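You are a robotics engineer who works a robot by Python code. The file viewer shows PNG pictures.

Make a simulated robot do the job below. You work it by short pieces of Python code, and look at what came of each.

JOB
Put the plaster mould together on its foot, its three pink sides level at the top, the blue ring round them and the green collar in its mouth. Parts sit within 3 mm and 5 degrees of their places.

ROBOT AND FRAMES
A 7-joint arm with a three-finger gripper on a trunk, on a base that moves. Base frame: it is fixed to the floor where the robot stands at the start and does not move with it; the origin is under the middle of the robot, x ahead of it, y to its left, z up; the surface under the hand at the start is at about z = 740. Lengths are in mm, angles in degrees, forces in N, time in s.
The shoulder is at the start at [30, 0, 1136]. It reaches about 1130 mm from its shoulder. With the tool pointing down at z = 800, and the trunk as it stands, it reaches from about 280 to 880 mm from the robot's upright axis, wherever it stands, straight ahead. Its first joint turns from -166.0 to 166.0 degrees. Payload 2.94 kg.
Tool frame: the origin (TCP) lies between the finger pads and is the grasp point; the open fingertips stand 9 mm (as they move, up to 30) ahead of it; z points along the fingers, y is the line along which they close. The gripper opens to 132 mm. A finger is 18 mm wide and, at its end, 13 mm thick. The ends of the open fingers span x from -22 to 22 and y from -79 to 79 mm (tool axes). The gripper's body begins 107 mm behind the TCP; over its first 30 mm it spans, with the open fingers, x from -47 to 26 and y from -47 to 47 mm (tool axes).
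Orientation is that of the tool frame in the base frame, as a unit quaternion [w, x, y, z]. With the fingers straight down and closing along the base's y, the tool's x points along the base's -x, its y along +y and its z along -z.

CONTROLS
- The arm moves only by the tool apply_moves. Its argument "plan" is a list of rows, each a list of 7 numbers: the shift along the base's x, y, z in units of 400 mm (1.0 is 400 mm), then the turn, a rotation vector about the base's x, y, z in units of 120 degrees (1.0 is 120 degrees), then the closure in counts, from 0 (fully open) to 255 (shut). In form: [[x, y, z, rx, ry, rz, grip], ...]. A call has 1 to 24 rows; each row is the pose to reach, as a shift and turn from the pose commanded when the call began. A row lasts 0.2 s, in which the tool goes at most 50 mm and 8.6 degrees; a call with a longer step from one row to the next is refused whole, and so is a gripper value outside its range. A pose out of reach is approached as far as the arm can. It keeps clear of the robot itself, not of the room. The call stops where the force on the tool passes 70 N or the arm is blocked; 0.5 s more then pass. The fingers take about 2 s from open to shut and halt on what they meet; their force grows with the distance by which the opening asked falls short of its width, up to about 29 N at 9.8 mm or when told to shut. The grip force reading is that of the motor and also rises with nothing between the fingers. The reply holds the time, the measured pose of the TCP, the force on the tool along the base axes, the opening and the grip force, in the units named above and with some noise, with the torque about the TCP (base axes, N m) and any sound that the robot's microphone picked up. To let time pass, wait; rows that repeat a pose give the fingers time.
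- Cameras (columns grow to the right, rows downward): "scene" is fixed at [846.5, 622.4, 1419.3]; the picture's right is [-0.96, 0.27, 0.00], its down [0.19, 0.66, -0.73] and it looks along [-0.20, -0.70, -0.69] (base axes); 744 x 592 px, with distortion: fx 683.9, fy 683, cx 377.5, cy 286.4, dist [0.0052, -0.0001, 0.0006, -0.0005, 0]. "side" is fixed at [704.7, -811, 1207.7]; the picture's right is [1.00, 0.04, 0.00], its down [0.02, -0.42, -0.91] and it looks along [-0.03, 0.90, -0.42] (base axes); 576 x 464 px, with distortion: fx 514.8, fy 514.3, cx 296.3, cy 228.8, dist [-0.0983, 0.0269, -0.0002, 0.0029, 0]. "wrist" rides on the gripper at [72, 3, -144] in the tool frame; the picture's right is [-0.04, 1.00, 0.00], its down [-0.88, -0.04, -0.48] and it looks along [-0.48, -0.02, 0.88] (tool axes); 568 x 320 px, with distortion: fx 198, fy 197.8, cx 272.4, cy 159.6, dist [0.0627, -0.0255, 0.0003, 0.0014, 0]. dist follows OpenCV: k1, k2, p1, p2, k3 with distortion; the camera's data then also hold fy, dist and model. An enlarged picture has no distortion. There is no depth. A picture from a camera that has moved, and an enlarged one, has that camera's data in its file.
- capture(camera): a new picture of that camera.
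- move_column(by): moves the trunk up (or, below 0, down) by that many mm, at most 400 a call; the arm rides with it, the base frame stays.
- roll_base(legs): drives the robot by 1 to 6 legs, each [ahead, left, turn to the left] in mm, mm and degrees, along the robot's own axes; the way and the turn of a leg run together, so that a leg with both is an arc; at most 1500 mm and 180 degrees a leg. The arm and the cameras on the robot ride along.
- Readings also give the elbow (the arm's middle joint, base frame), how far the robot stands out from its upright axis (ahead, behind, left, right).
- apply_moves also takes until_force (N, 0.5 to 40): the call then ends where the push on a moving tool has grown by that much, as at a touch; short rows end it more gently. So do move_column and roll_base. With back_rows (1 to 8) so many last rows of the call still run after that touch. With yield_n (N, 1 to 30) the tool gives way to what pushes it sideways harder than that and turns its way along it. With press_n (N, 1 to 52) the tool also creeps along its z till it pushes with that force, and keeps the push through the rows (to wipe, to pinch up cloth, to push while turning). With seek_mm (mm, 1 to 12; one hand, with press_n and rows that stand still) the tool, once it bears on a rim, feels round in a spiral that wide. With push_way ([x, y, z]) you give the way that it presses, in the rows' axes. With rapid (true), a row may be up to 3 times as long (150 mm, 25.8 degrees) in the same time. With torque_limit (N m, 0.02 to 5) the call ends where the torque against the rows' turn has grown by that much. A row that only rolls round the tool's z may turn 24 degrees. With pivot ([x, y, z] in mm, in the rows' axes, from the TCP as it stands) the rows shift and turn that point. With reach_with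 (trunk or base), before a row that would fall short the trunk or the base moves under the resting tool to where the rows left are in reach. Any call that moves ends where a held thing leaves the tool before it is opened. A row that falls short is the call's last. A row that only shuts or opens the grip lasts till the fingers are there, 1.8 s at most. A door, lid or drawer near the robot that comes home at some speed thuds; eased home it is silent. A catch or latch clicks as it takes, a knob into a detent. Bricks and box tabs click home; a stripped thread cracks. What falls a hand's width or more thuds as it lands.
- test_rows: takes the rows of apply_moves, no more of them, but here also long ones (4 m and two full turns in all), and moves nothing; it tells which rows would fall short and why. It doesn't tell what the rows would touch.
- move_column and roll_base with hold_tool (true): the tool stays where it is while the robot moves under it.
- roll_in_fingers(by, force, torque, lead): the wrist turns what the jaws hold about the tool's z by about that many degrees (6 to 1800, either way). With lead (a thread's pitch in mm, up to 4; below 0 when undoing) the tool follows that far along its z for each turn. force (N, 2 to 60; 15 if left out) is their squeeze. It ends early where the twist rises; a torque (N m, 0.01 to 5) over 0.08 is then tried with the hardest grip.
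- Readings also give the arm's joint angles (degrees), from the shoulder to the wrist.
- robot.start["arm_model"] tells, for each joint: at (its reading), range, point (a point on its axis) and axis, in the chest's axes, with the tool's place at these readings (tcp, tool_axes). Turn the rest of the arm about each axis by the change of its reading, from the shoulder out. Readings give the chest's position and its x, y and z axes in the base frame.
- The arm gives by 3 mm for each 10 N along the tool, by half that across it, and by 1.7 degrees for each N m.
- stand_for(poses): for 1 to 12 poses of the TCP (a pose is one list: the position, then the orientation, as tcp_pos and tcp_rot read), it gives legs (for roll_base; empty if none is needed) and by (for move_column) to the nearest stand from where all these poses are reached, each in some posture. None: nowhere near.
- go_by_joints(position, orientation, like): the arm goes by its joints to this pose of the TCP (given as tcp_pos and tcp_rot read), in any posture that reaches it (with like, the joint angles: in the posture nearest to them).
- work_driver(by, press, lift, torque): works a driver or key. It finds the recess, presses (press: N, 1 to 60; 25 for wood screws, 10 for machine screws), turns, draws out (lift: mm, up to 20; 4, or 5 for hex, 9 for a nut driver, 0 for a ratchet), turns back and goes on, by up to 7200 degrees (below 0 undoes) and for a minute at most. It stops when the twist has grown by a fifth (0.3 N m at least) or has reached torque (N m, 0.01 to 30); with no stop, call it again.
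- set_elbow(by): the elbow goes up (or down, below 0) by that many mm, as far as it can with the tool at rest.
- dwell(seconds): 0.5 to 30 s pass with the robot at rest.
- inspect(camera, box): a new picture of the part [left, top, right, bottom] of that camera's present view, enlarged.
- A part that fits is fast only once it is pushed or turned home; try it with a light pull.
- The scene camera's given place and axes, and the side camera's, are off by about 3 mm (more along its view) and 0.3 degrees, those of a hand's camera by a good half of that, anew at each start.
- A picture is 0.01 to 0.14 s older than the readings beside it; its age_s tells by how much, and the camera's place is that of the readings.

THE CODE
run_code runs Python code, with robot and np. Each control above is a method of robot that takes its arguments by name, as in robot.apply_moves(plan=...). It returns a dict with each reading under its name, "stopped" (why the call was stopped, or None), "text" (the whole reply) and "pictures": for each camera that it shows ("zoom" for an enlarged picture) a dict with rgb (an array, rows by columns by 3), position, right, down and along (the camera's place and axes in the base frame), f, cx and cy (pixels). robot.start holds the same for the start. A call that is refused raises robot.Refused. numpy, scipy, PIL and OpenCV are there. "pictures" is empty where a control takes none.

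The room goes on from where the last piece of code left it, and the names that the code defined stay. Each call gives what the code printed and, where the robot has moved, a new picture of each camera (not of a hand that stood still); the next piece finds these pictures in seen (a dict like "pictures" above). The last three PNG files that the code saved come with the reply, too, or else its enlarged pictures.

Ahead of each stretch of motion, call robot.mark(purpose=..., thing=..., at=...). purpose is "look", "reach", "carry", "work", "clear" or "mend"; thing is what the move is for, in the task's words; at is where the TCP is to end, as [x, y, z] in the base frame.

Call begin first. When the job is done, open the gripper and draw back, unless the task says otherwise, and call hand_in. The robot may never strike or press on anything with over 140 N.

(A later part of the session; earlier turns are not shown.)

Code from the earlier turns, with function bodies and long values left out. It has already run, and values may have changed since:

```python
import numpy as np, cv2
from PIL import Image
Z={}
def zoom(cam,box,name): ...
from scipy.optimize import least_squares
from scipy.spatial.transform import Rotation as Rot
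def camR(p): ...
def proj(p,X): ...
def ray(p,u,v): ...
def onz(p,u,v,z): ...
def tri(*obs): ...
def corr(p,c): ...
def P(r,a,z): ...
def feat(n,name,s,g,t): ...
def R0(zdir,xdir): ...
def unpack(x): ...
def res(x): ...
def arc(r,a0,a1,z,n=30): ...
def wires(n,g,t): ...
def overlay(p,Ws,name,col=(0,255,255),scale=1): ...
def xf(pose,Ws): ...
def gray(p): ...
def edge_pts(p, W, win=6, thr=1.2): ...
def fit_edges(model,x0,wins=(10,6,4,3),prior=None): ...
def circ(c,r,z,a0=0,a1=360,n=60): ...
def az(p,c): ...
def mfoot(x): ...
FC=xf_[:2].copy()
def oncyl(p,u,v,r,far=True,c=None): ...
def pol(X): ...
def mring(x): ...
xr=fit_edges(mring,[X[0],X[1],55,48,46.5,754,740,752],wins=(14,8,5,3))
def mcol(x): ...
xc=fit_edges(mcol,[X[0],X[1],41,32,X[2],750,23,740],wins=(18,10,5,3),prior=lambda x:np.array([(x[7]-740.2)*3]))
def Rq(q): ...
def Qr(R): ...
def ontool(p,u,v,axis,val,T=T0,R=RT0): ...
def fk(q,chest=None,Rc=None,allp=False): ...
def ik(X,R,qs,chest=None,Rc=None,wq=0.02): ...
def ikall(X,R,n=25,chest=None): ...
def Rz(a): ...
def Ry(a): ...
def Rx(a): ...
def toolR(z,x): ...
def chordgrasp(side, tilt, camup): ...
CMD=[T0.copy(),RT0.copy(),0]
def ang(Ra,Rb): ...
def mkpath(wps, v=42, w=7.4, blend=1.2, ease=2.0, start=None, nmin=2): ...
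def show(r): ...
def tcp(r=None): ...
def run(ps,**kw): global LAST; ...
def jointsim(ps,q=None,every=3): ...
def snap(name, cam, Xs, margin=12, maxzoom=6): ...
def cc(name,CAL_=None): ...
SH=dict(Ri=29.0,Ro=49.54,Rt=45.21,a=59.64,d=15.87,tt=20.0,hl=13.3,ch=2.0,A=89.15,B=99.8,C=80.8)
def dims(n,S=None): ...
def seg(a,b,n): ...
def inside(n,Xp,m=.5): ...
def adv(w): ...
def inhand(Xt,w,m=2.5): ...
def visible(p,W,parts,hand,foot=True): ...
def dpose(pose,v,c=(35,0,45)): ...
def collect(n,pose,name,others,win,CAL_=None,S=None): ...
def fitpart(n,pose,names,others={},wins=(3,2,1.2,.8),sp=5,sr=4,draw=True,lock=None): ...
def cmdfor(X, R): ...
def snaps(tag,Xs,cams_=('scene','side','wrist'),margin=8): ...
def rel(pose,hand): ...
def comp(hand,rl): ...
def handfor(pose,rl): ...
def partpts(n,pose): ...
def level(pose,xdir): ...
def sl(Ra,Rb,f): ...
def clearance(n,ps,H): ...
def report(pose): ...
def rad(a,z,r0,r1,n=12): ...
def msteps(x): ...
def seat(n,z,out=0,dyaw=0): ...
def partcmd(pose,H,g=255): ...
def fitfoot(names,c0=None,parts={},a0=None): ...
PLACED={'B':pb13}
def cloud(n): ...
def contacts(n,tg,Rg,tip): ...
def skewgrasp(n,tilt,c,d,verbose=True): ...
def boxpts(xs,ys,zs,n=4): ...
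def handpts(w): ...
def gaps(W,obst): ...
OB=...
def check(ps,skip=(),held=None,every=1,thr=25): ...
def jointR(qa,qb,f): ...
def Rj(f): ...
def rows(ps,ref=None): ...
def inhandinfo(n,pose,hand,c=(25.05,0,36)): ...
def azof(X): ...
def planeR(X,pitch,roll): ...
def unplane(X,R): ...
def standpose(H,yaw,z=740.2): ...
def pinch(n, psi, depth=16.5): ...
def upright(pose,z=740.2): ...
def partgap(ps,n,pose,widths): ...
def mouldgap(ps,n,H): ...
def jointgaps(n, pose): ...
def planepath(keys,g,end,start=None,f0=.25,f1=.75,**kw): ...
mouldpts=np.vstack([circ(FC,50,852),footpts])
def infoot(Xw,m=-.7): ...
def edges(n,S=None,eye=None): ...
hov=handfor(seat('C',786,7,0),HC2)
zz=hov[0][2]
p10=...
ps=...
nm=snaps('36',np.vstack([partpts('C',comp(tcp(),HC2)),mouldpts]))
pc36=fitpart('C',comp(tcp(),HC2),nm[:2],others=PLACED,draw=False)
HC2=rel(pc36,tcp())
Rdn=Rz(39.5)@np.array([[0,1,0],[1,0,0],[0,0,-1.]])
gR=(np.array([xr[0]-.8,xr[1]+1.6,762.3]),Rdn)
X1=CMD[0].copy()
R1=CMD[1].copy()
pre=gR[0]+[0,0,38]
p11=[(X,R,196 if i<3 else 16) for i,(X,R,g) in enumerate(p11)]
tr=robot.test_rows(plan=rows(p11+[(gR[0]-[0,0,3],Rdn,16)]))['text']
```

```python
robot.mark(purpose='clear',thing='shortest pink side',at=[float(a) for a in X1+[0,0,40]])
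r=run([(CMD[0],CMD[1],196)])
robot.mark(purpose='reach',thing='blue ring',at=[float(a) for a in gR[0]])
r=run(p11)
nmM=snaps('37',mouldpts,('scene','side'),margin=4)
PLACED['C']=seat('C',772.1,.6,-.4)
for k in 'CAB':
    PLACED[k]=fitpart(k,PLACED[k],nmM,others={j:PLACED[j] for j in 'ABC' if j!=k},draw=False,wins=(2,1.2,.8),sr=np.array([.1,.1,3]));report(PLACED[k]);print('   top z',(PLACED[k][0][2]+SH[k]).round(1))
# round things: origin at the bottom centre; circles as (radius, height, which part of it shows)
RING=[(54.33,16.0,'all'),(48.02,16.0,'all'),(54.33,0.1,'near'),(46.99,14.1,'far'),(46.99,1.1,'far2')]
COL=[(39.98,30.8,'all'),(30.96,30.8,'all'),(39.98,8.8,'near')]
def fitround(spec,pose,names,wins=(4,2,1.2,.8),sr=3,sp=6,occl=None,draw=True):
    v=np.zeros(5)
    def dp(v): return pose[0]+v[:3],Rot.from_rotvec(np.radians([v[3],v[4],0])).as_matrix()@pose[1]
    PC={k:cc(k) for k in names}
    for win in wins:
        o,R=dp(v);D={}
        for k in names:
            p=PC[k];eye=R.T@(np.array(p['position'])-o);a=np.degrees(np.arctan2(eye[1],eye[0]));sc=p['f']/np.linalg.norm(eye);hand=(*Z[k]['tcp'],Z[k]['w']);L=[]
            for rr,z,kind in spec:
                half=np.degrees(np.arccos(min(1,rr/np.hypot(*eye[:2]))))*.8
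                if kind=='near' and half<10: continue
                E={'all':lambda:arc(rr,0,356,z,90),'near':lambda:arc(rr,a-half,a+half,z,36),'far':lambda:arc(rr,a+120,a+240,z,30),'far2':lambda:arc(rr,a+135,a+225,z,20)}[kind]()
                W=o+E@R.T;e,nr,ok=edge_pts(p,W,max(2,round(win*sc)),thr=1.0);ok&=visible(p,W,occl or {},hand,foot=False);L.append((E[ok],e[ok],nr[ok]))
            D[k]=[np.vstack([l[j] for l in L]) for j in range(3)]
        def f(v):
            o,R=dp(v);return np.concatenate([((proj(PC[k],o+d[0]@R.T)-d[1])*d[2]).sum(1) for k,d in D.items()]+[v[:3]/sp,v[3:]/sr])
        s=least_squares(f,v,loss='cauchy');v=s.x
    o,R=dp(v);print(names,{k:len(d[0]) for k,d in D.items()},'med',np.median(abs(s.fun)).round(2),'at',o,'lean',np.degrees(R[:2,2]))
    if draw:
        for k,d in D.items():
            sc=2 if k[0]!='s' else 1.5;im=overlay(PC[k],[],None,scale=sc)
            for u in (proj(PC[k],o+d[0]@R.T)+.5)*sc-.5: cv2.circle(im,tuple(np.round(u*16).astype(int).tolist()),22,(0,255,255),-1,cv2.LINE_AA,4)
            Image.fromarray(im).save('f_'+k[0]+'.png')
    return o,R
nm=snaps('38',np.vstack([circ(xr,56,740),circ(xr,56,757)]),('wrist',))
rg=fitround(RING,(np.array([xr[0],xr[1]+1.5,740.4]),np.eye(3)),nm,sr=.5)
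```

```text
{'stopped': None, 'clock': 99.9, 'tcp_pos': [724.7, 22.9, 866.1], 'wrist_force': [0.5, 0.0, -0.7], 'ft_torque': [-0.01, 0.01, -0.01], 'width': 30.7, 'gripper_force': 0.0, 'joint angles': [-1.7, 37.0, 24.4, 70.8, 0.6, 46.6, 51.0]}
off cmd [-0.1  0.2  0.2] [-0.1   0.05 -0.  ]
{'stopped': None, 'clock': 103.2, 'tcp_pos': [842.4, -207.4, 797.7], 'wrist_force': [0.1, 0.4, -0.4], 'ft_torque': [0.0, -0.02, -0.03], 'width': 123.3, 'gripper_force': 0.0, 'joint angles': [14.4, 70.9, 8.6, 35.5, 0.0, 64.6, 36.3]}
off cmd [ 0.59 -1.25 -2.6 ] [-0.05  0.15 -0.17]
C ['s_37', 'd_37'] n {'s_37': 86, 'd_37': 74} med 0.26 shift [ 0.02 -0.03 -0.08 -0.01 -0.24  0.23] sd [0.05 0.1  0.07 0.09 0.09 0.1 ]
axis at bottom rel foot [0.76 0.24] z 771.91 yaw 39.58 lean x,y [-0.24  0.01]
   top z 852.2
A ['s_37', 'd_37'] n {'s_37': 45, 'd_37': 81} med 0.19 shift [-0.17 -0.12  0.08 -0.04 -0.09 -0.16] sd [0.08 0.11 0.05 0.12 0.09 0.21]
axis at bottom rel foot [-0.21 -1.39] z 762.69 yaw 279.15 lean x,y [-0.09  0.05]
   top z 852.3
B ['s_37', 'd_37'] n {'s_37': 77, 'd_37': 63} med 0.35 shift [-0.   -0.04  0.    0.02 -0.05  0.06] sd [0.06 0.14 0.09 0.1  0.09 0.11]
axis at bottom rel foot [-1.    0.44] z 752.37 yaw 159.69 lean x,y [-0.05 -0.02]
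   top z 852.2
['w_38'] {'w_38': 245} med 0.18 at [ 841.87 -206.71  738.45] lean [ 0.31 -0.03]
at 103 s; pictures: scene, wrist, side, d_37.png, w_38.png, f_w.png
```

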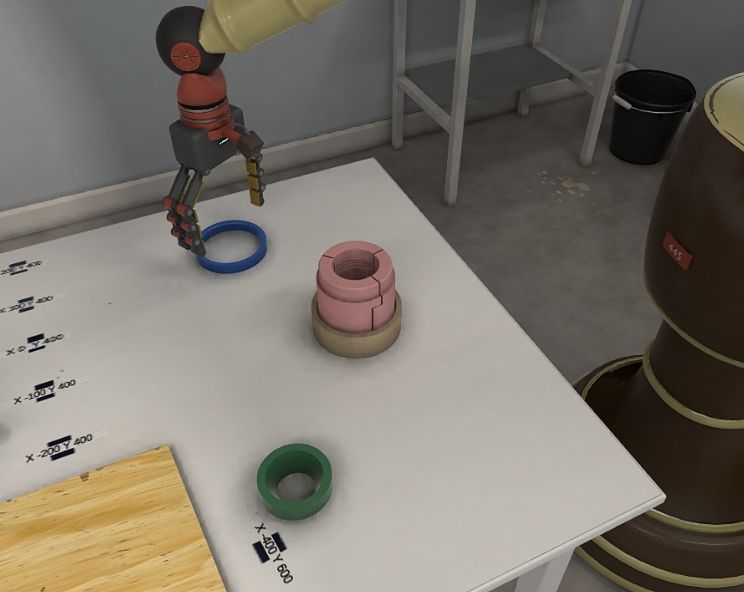

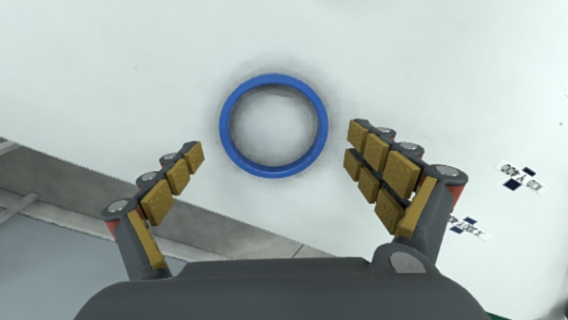

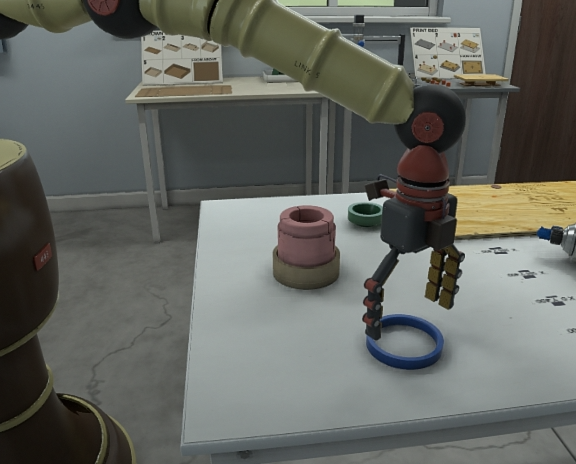

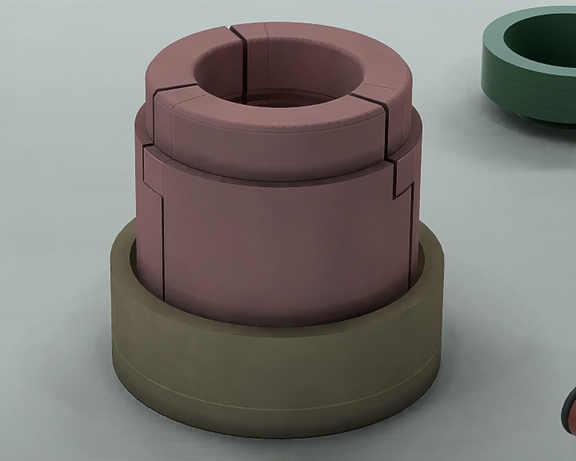

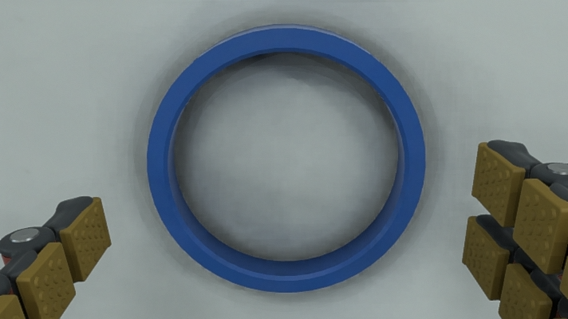

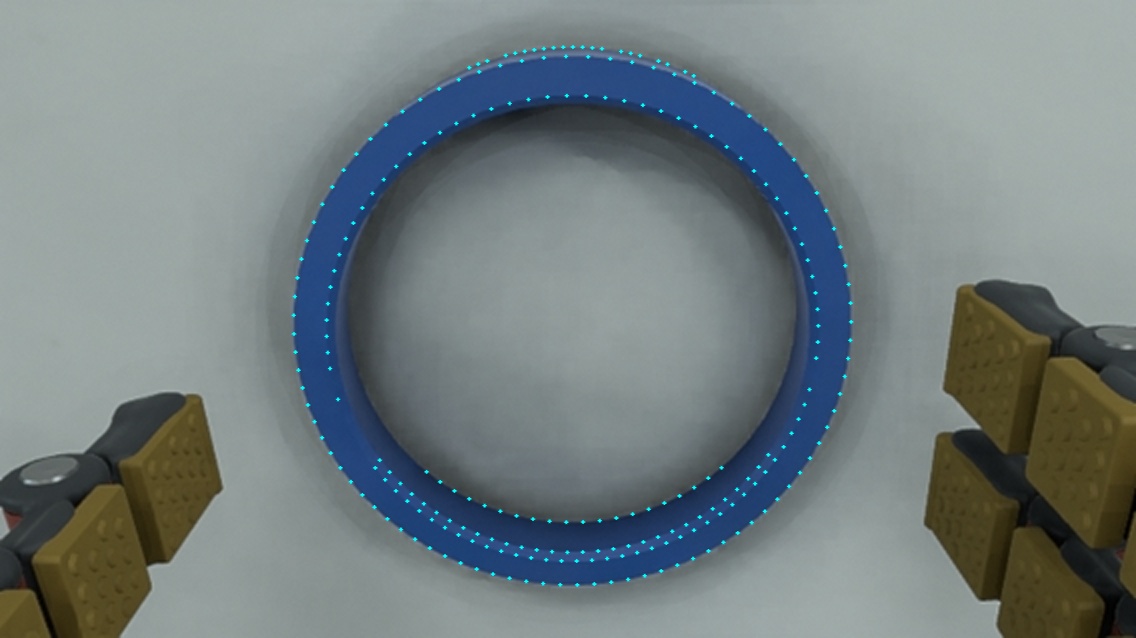

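```python
gR=(rg[0]+[0,0,22.0],Rdn);Xc,Rc_=cmdfor(*gR)
r=run(mkpath([(Xc+[0,0,8],Rc_,20,.45),(Xc,Rc_,24,.15)],blend=.8))
nm=snaps('39',np.vstack([circ(xr,56,740),circ(xr,56,757)]),('wrist',))
rg2=fitround(RING,rg,nm,sr=.5,draw=False);X,R=tcp();e=R.T@(rg2[0]-X);print('ring bottom in tool',e)
if np.hypot(*e[:2])<2.5 and 20<e[2]<24:
    r=run([(CMD[0],CMD[1],255)])
nm=snaps('40',np.vstack([circ(xr,70,740),circ(xr,70,770)]))
rg3=fitround(RING,rg2,nm[2:],sr=.5,draw=False);HRw=rel(rg3,tcp());print(HRw[0])
rg3f=fitround(RING,(np.array([xr[0],xr[1],740.4]),np.eye(3)),nm[:2],draw=False);HR=rel(rg3f,tcp());print(HR[0])
```

```text
{'stopped': None, 'clock': 105.7, 'tcp_pos': [841.5, -204.7, 763.3], 'wrist_force': [-0.2, 0.0, 0.9], 'ft_torque': [-0.01, 0.01, -0.01], 'width': 119.3, 'gripper_force': 0.1, 'joint angles': [14.2, 73.6, 9.0, 34.3, 0.0, 62.6, 36.4]}
off cmd [0.22 0.76 0.25] [-0.16  0.2  -0.34]
['w_39'] {'w_39': 236} med 0.2 at [ 842.   -206.82  740.1 ] lean [0.29 0.06]
ring bottom in tool [-1.94 -0.91 23.2 ]
{'stopped': None, 'clock': 107.0, 'tcp_pos': [841.5, -205.0, 763.1], 'wrist_force': [0.5, 0.3, 1.0], 'ft_torque': [0.02, 0.12, 0.03], 'width': 108.4, 'gripper_force': 28.3, 'joint angles': [14.3, 73.8, 8.9, 34.2, 0.1, 62.7, 36.4]}
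off cmd [0.22 0.46 0.05] [-0.05  0.15 -0.44]
['w_40'] {'w_40': 206} med 0.22 at [ 842.69 -206.28  740.26] lean [ 0.23 -0.07]
[-1.74  0.12 22.84]
['s_40', 'd_40'] {'s_40': 147, 'd_40': 173} med 0.24 at [ 843.22 -207.26  740.57] lean [-0.23  0.02]
[-2.84 -0.1  22.53]
at 107 s; pictures: scene, wrist, side, s_40.png, d_40.png, w_40.png
```

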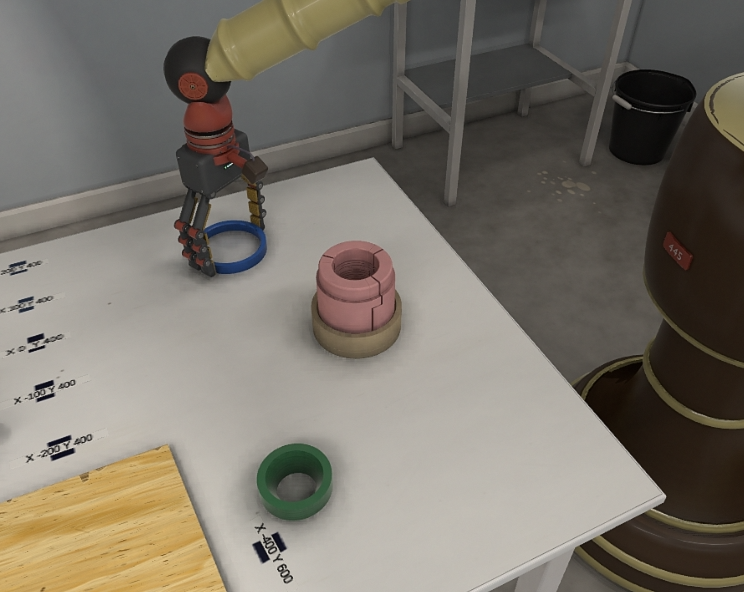

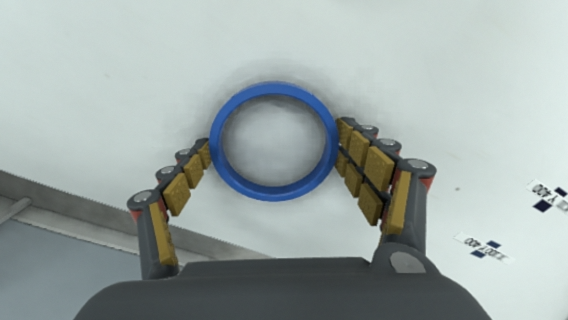

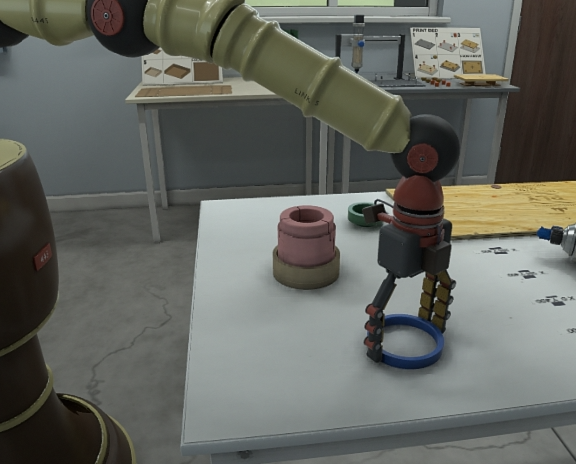

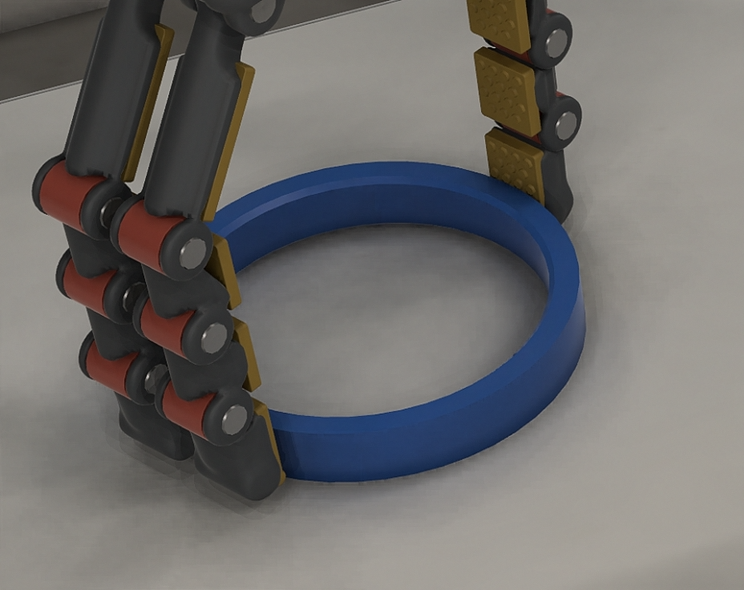

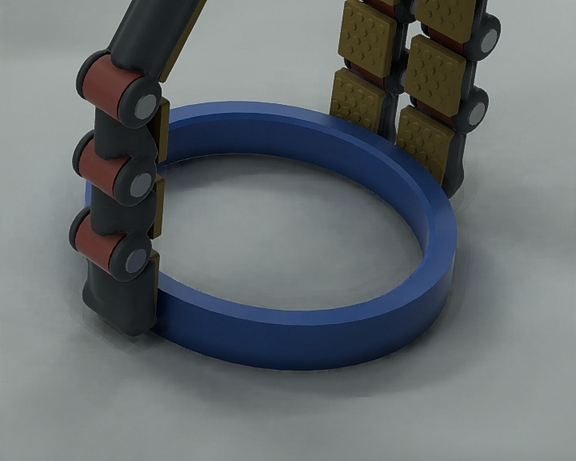

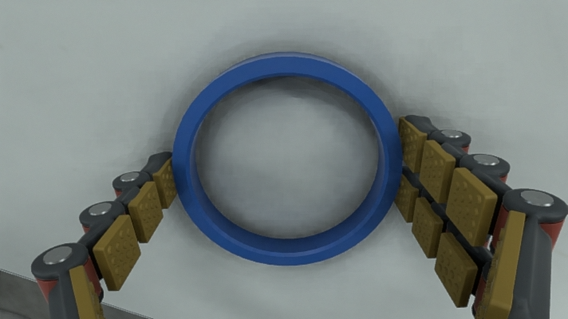

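```python
MC=FC+[-.25,-.3]
def ringpose(z,H,d=(0,0)):
    # level, turned no more than needed
    cur=comp(tcp(),H)[1];ax=np.cross(cur[:,2],[0,0,1]);return np.r_[MC+d,z],Rot.from_rotvec(ax).as_matrix()@cur
HR=(HRw[0]+[-.5,0,0],tcp()[1].T)
hov=handfor(ringpose(859,HR),HR);X1=CMD[0].copy();R1=CMD[1].copy()
p12=mkpath([(X1+[-1,1,14],R1,255,.2),(X1+[-22,30,95],R1,255,.85),(np.array([765,-95,hov[0][2]+22]),hov[1],255,.9),(hov[0]+[6,-8,16],hov[1],255,.8),(hov[0],hov[1],255,.25)],v=40,blend=1.1)
print(len(p12));W=arc(54.4,0,360,0,60)
print([round(gaps(comp((X,R),HR)[0]+W,OB)['mould']) for X,R,g in p12]);check(p12[:-3],skip=('A','C','ring'),held=None)
tr=robot.test_rows(plan=rows(p12))['text'];print(tr)
if 'every row' in tr:
    robot.mark(purpose='carry',thing='blue ring',at=[float(a) for a in handfor(ringpose(832.3,HR),HR)[0]])
    r=run(p12)
    nm=snaps('41',np.vstack([circ(FC,62,825),circ(FC,62,880)]))
    rg4=fitround(RING,comp(tcp(),HR),nm[:2],occl=PLACED);HR=rel(rg4,tcp());print('ring - mould',rg4[0][:2]-MC)
```

```text
15
[146, 145, 140, 130, 115, 92, 62, 36, 26, 26, 25, 21, 15, 9, 8]
0 [ 841. -205.  765.] ['fing-table:0']
1 [ 841. -205.  770.] ['fing-table:5']
2 [ 838. -201.  785.] ['fing-table:20']
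9 [738. -58. 901.] ['fing-mould:24']
10 [720. -33. 900.] ['fing-mould:22']
11 [706. -14. 896.] ['fing-mould:19']
every row is in reach
{'stopped': None, 'clock': 111.0, 'tcp_pos': [695.2, -0.2, 880.0], 'wrist_force': [0.4, 0.6, -0.6], 'ft_torque': [0.0, 0.01, -0.01], 'width': 108.4, 'gripper_force': 28.5, 'joint angles': [0.0, 32.2, 26.5, 74.9, -0.2, 46.3, 50.9]}
off cmd [-0.78  0.45 -1.84] [-0.26  0.25 -0.05]
['s_41', 'd_41'] {'s_41': 119, 'd_41': 197} med 0.25 at [697.4   -2.66 857.72] lean [0.05 0.3 ]
ring - mould [-0.09 -0.35]
at 111 s; pictures: scene, wrist, side, w_41.png, f_s.png, f_d.png
```

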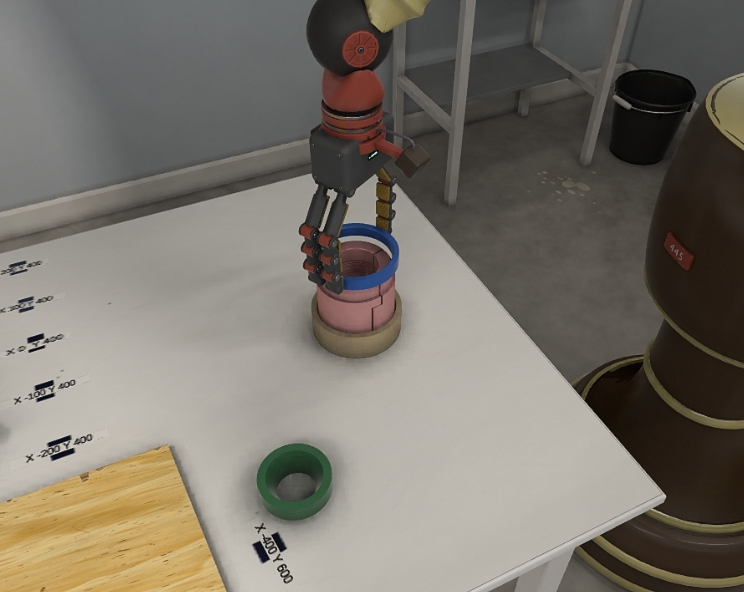

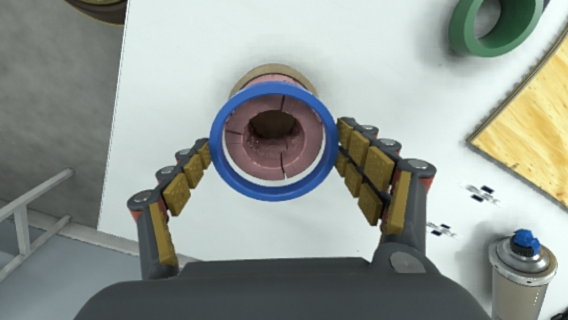

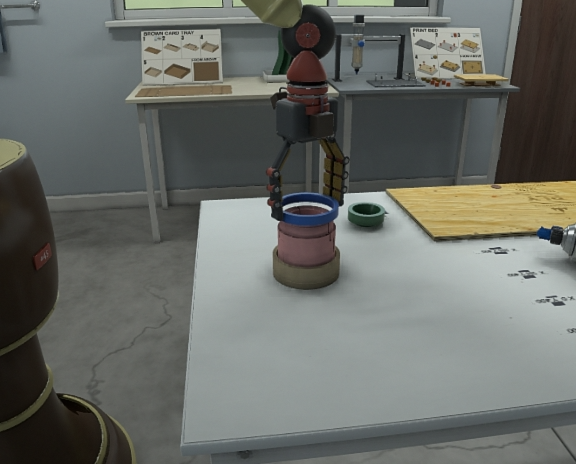

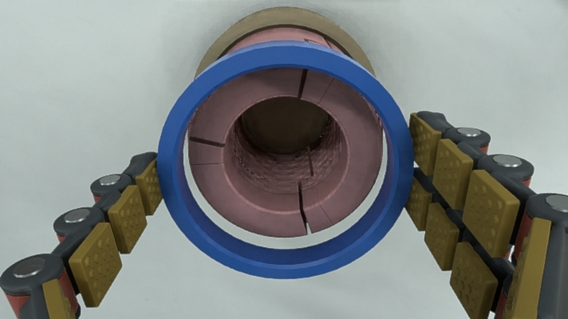

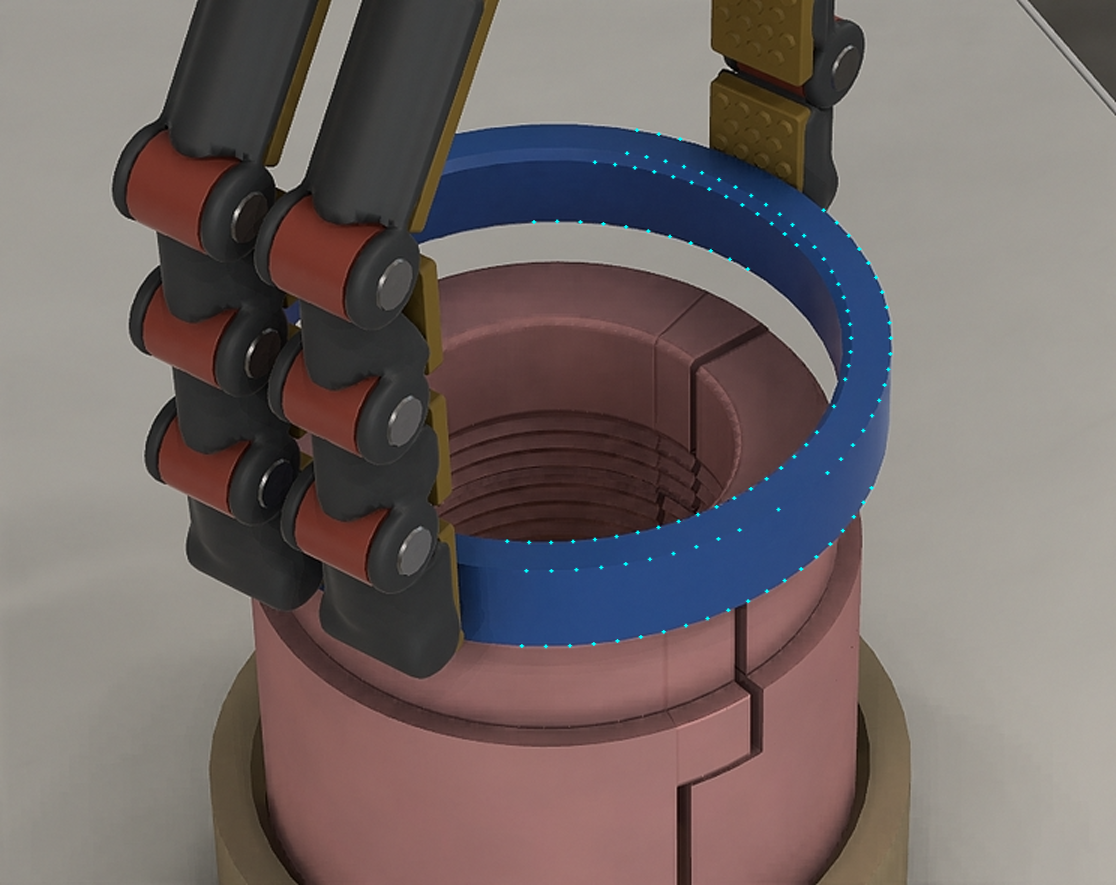

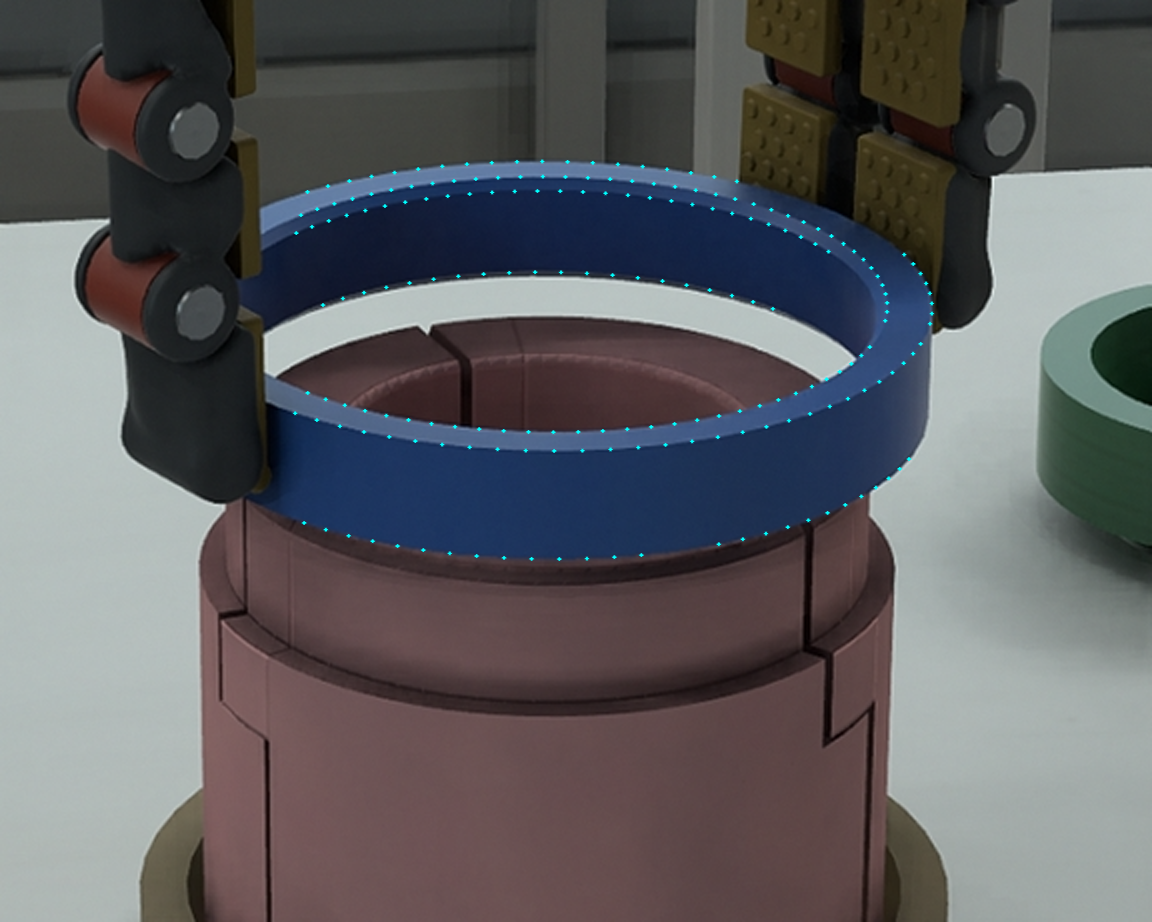

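```python
ps=[partcmd(ringpose(z,HR),HR) for z in(855,852,849,845,841,837,834.5,832.5,831,830,829)]
r=run(ps,until_force=6)
nm=snaps('42',np.vstack([circ(FC,62,815),circ(FC,62,865)]))
rg5=fitround(RING[:3],comp(tcp(),HR),nm[:2],occl=PLACED,draw=False);HR=rel(rg5,tcp());print('ring - mould',rg5[0][:2]-MC)
```

```text
{'stopped': None, 'clock': 113.6, 'tcp_pos': [695.3, -0.8, 854.4], 'wrist_force': [-0.4, -0.3, 4.4], 'ft_torque': [-0.08, 0.08, 0.01], 'width': 108.4, 'gripper_force': 28.4, 'joint angles': [0.2, 34.1, 27.3, 74.2, 0.3, 44.2, 50.4]}
off cmd [-0.75 -0.39  1.27] [-0.15  0.1  -0.05]
['s_42', 'd_42'] {'s_42': 91, 'd_42': 123} med 0.24 at [697.8   -3.46 832.25] lean [ 0.01 -0.01]
ring - mould [ 0.32 -1.15]
at 114 s; pictures: scene, wrist, side, s_42.png, d_42.png, w_42.png
```

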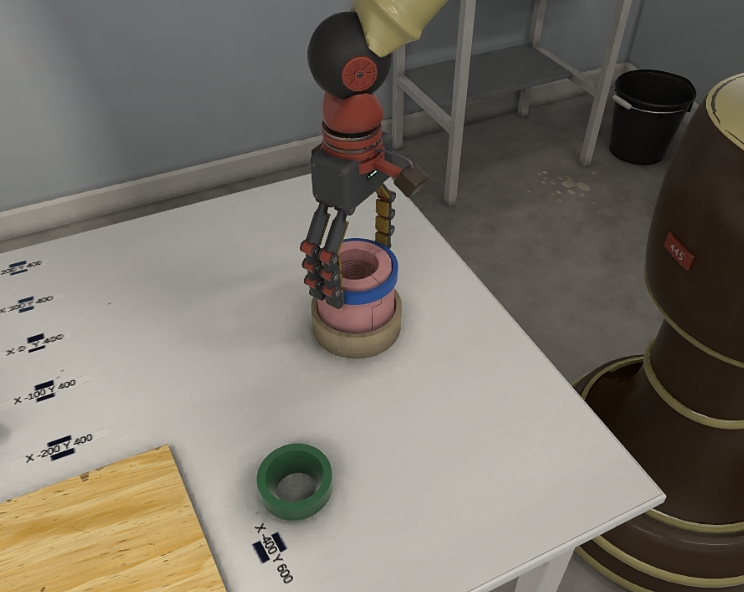

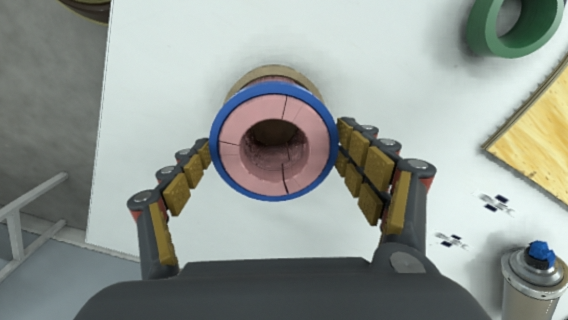

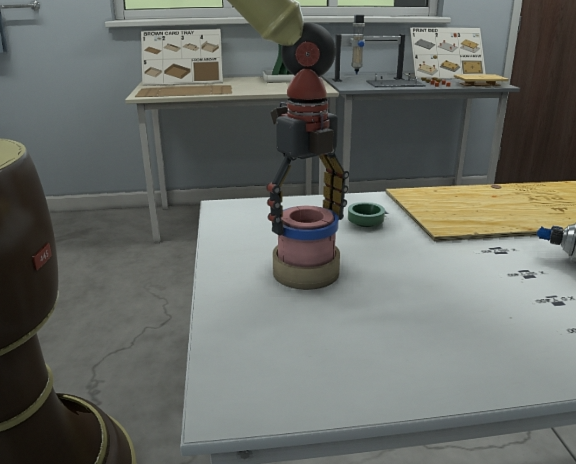

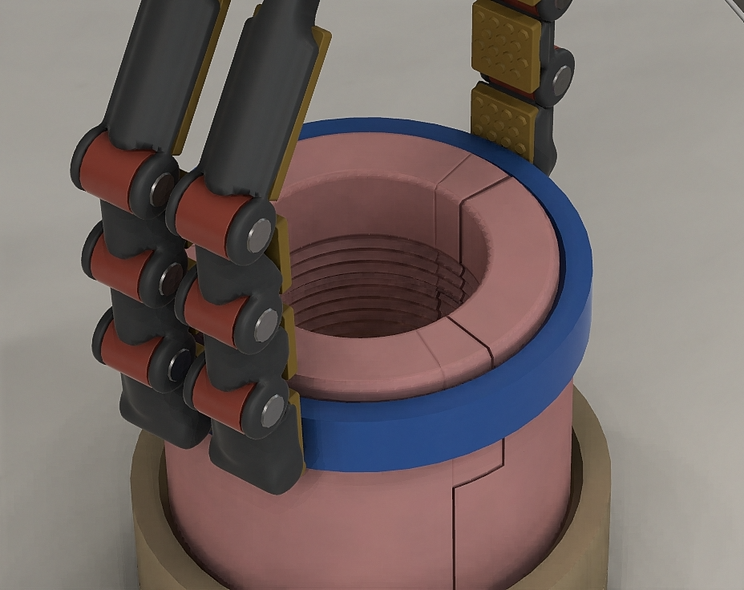

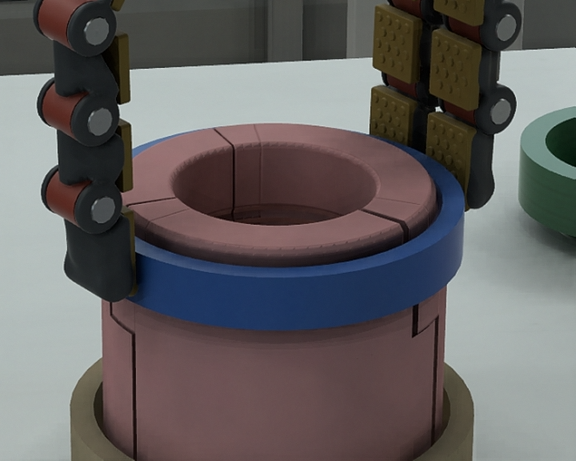

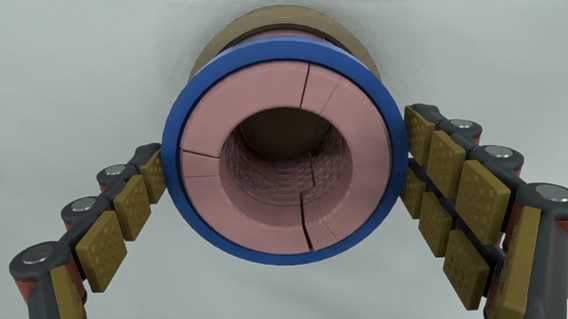

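```python
gK=(np.array([xc[0]-.8,xc[1]+1.6,779.]),Rdn)
X1=CMD[0].copy();R1=CMD[1].copy();pre=gK[0]+[0,0,42]
p13=mkpath([(X1+[0,0,38],R1,20,.5),(X1+[35,62,50],Rdn,20,.9),(pre+[-10,-18,45],Rdn,56,.9),(pre,Rdn,56,.45)],start=(X1,R1,20))
p13=[(X,R,20 if i<6 else 56) for i,(X,R,g) in enumerate(p13)]
OB['mould']=(FC,55,852.3)
print(len(p13),[p[0].round(0).tolist() for p in p13]);check(p13,skip=('A','C','ring'))
tr=robot.test_rows(plan=rows(p13+[(gK[0]-[0,0,3],Rdn,56)]))['text'];print(tr)
if 'every row' in tr:
    robot.mark(purpose='clear',thing='blue ring',at=[float(a) for a in X1+[0,0,40]])
    r=run([(CMD[0],CMD[1],20)])
    robot.mark(purpose='reach',thing='green collar',at=[float(a) for a in gK[0]])
    r=run(p13)
    nm=snaps('43',np.vstack([circ(xc,42,740),circ(xc,42,771)]),('wrist',))
    kg=fitround(COL,(np.array([xc[0],xc[1]+1.5,740.2]),np.eye(3)),nm,sr=.5)
    nmM=snaps('44',mouldpts,('scene','side'),margin=4)
```

```text
14 [[696.0, -0.0, 857.0], [696.0, -0.0, 869.0], [700.0, 7.0, 884.0], [711.0, 26.0, 895.0], [727.0, 55.0, 899.0], [745.0, 86.0, 896.0], [762.0, 116.0, 889.0], [779.0, 146.0, 881.0], [797.0, 176.0, 873.0], [809.0, 199.0, 863.0], [817.0, 212.0, 849.0], [820.0, 218.0, 834.0], [823.0, 222.0, 824.0], [823.0, 223.0, 821.0]]
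0 [696.  -0. 857.] ['fing-mould:6']
1 [696.  -0. 869.] ['fing-mould:6']
2 [700.   7. 884.] ['fing-mould:17']
6 [762. 116. 889.] ['fing-mould:24']
every row is in reach
{'stopped': None, 'clock': 115.0, 'tcp_pos': [695.2, -0.7, 854.8], 'wrist_force': [0.6, 0.7, -0.2], 'ft_torque': [0.03, 0.03, -0.01], 'width': 121.0, 'gripper_force': 0.1, 'joint angles': [0.2, 34.0, 27.3, 74.3, 0.2, 44.2, 50.4]}
off cmd [-0.85 -0.29  1.67] [-0.15  0.1  -0.05]
{'stopped': None, 'clock': 118.4, 'tcp_pos': [823.1, 224.0, 819.6], 'wrist_force': [0.1, -0.7, 0.4], 'ft_torque': [0.0, -0.02, 0.0], 'width': 103.3, 'gripper_force': 0.0, 'joint angles': [-15.7, 65.1, 11.4, 40.1, 0.0, 63.2, 66.5]}
off cmd [-0.13  0.96 -1.4 ] [-0.16  0.2  -0.32]
['w_43'] {'w_43': 210} med 0.05 at [822.95 222.79 739.11] lean [0.05 0.03]
at 118 s; pictures: scene, wrist, side, f_w.png, s_44.png, d_44.png
```

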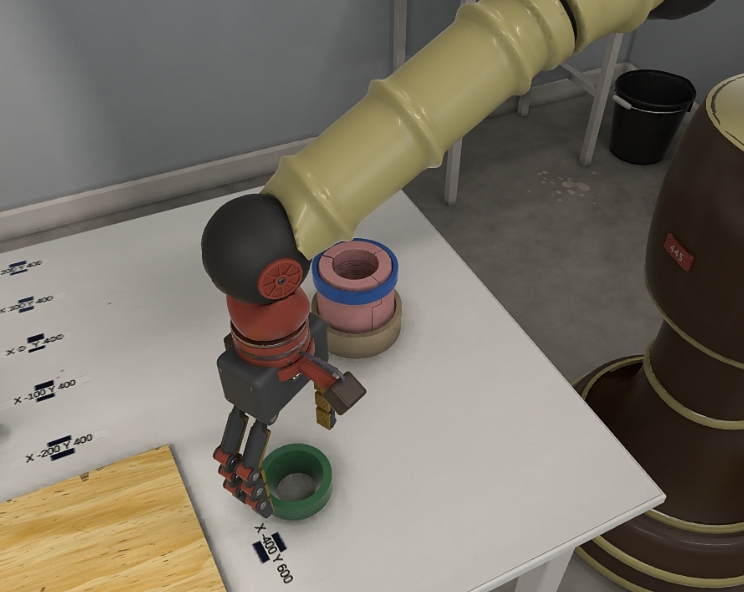

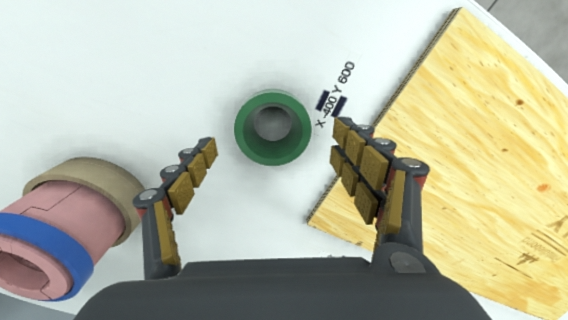

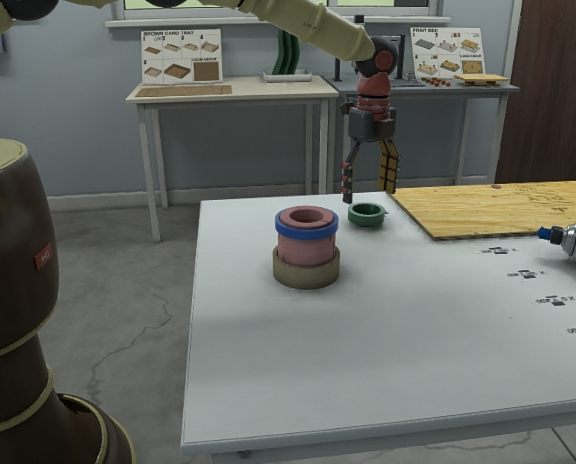

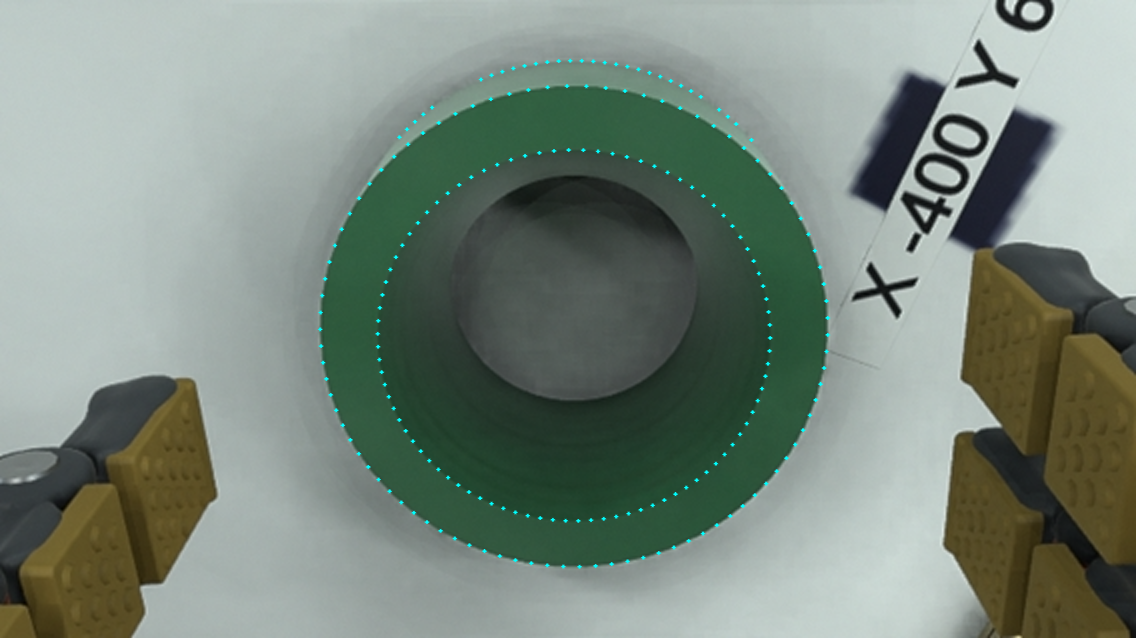

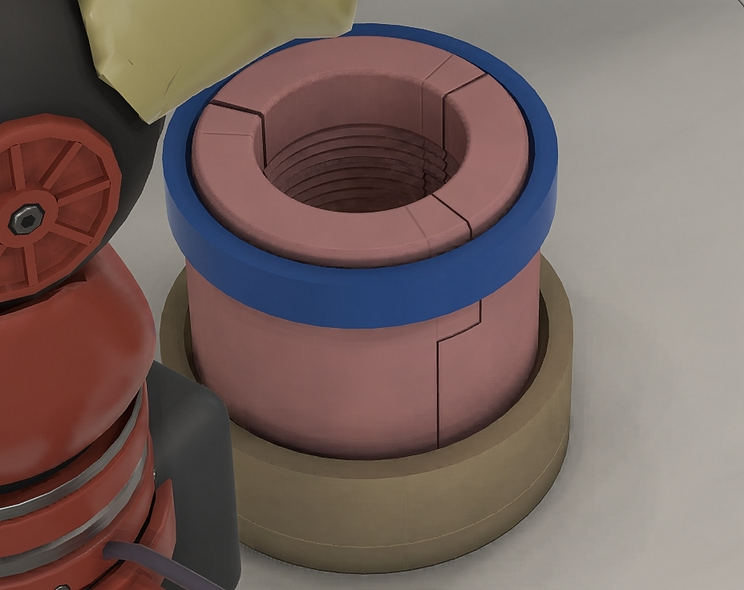

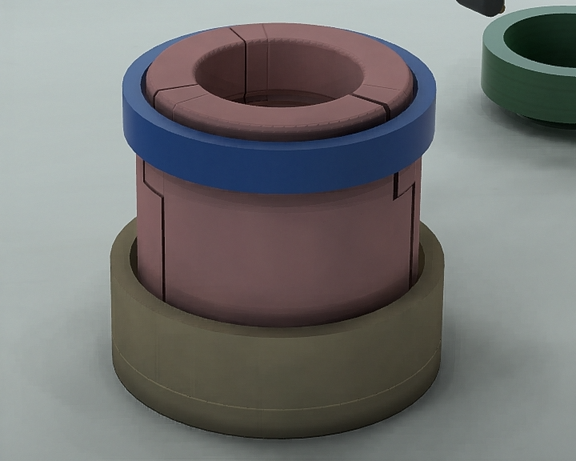

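```python
def mmouth(x):
    M=[]
    for k in nmM:
        p=cc(k);a=az(p,x[:2]);M+=[(p,circ(x,x[2],852.25,a-65,a+65,40)),(p,circ(x,x[3],852.25,a+125,a+235,40))]
    return M
xm=fit_edges(mmouth,[*MC,29.9,44.6],wins=(5,3,2));print('mouth',xm,xm[:2]-FC)
gK=(kg[0]+[0,0,39.0],Rdn);Xc,Rc_=cmdfor(*gK)
r=run(mkpath([(Xc+[0,0,8],Rc_,62,.45),(Xc,Rc_,72,.15)],blend=.8))
nm=snaps('45',np.vstack([circ(xc,42,740),circ(xc,42,771)]),('wrist',))
kg2=fitround(COL,kg,nm,sr=.5,draw=False);X,R=tcp();e=R.T@(kg2[0]-X);print('collar bottom in tool',e)
if np.hypot(*e[:2])<2.5 and 36.5<e[2]<42:
    r=run([(CMD[0],CMD[1],255)])
nm=snaps('46',np.vstack([circ(xc,55,740),circ(xc,55,780)]))
kg3=fitround(COL,kg2,nm[2:],sr=.5,draw=False);HKw=rel(kg3,tcp());print(HKw[0])
```

```text
n 149 med 0.13
mouth [697.82  -2.73  29.79  44.43] [ 0.08 -0.72]
{'stopped': None, 'clock': 120.2, 'tcp_pos': [823.2, 222.3, 777.4], 'wrist_force': [1.1, 0.5, -0.5], 'ft_torque': [0.0, -0.01, -0.02], 'width': 95.8, 'gripper_force': 0.1, 'joint angles': [-15.6, 68.3, 12.0, 38.7, 0.1, 60.6, 65.8]}
off cmd [ 0.12  0.47 -2.11] [-0.05  0.15 -0.24]
['w_45'] {'w_45': 205} med 0.01 at [823.02 223.15 739.15] lean [-0.    0.01]
collar bottom in tool [ 0.74  0.34 38.25]
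{'stopped': None, 'clock': 121.6, 'tcp_pos': [822.6, 222.6, 777.8], 'wrist_force': [0.6, -1.0, 1.6], 'ft_torque': [-0.02, 0.02, 0.02], 'width': 79.1, 'gripper_force': 29.1, 'joint angles': [-15.6, 68.0, 12.1, 39.0, 0.1, 60.4, 65.9]}
off cmd [-0.48  0.77 -1.71] [-0.1   0.05 -0.24]
['w_46'] {'w_46': 183} med 0.02 at [822.32 223.5  739.04] lean [ 0.01 -0.31]
[ 0.91  0.25 38.76]
at 122 s; pictures: scene, wrist, side, s_46.png, d_46.png, w_46.png
```

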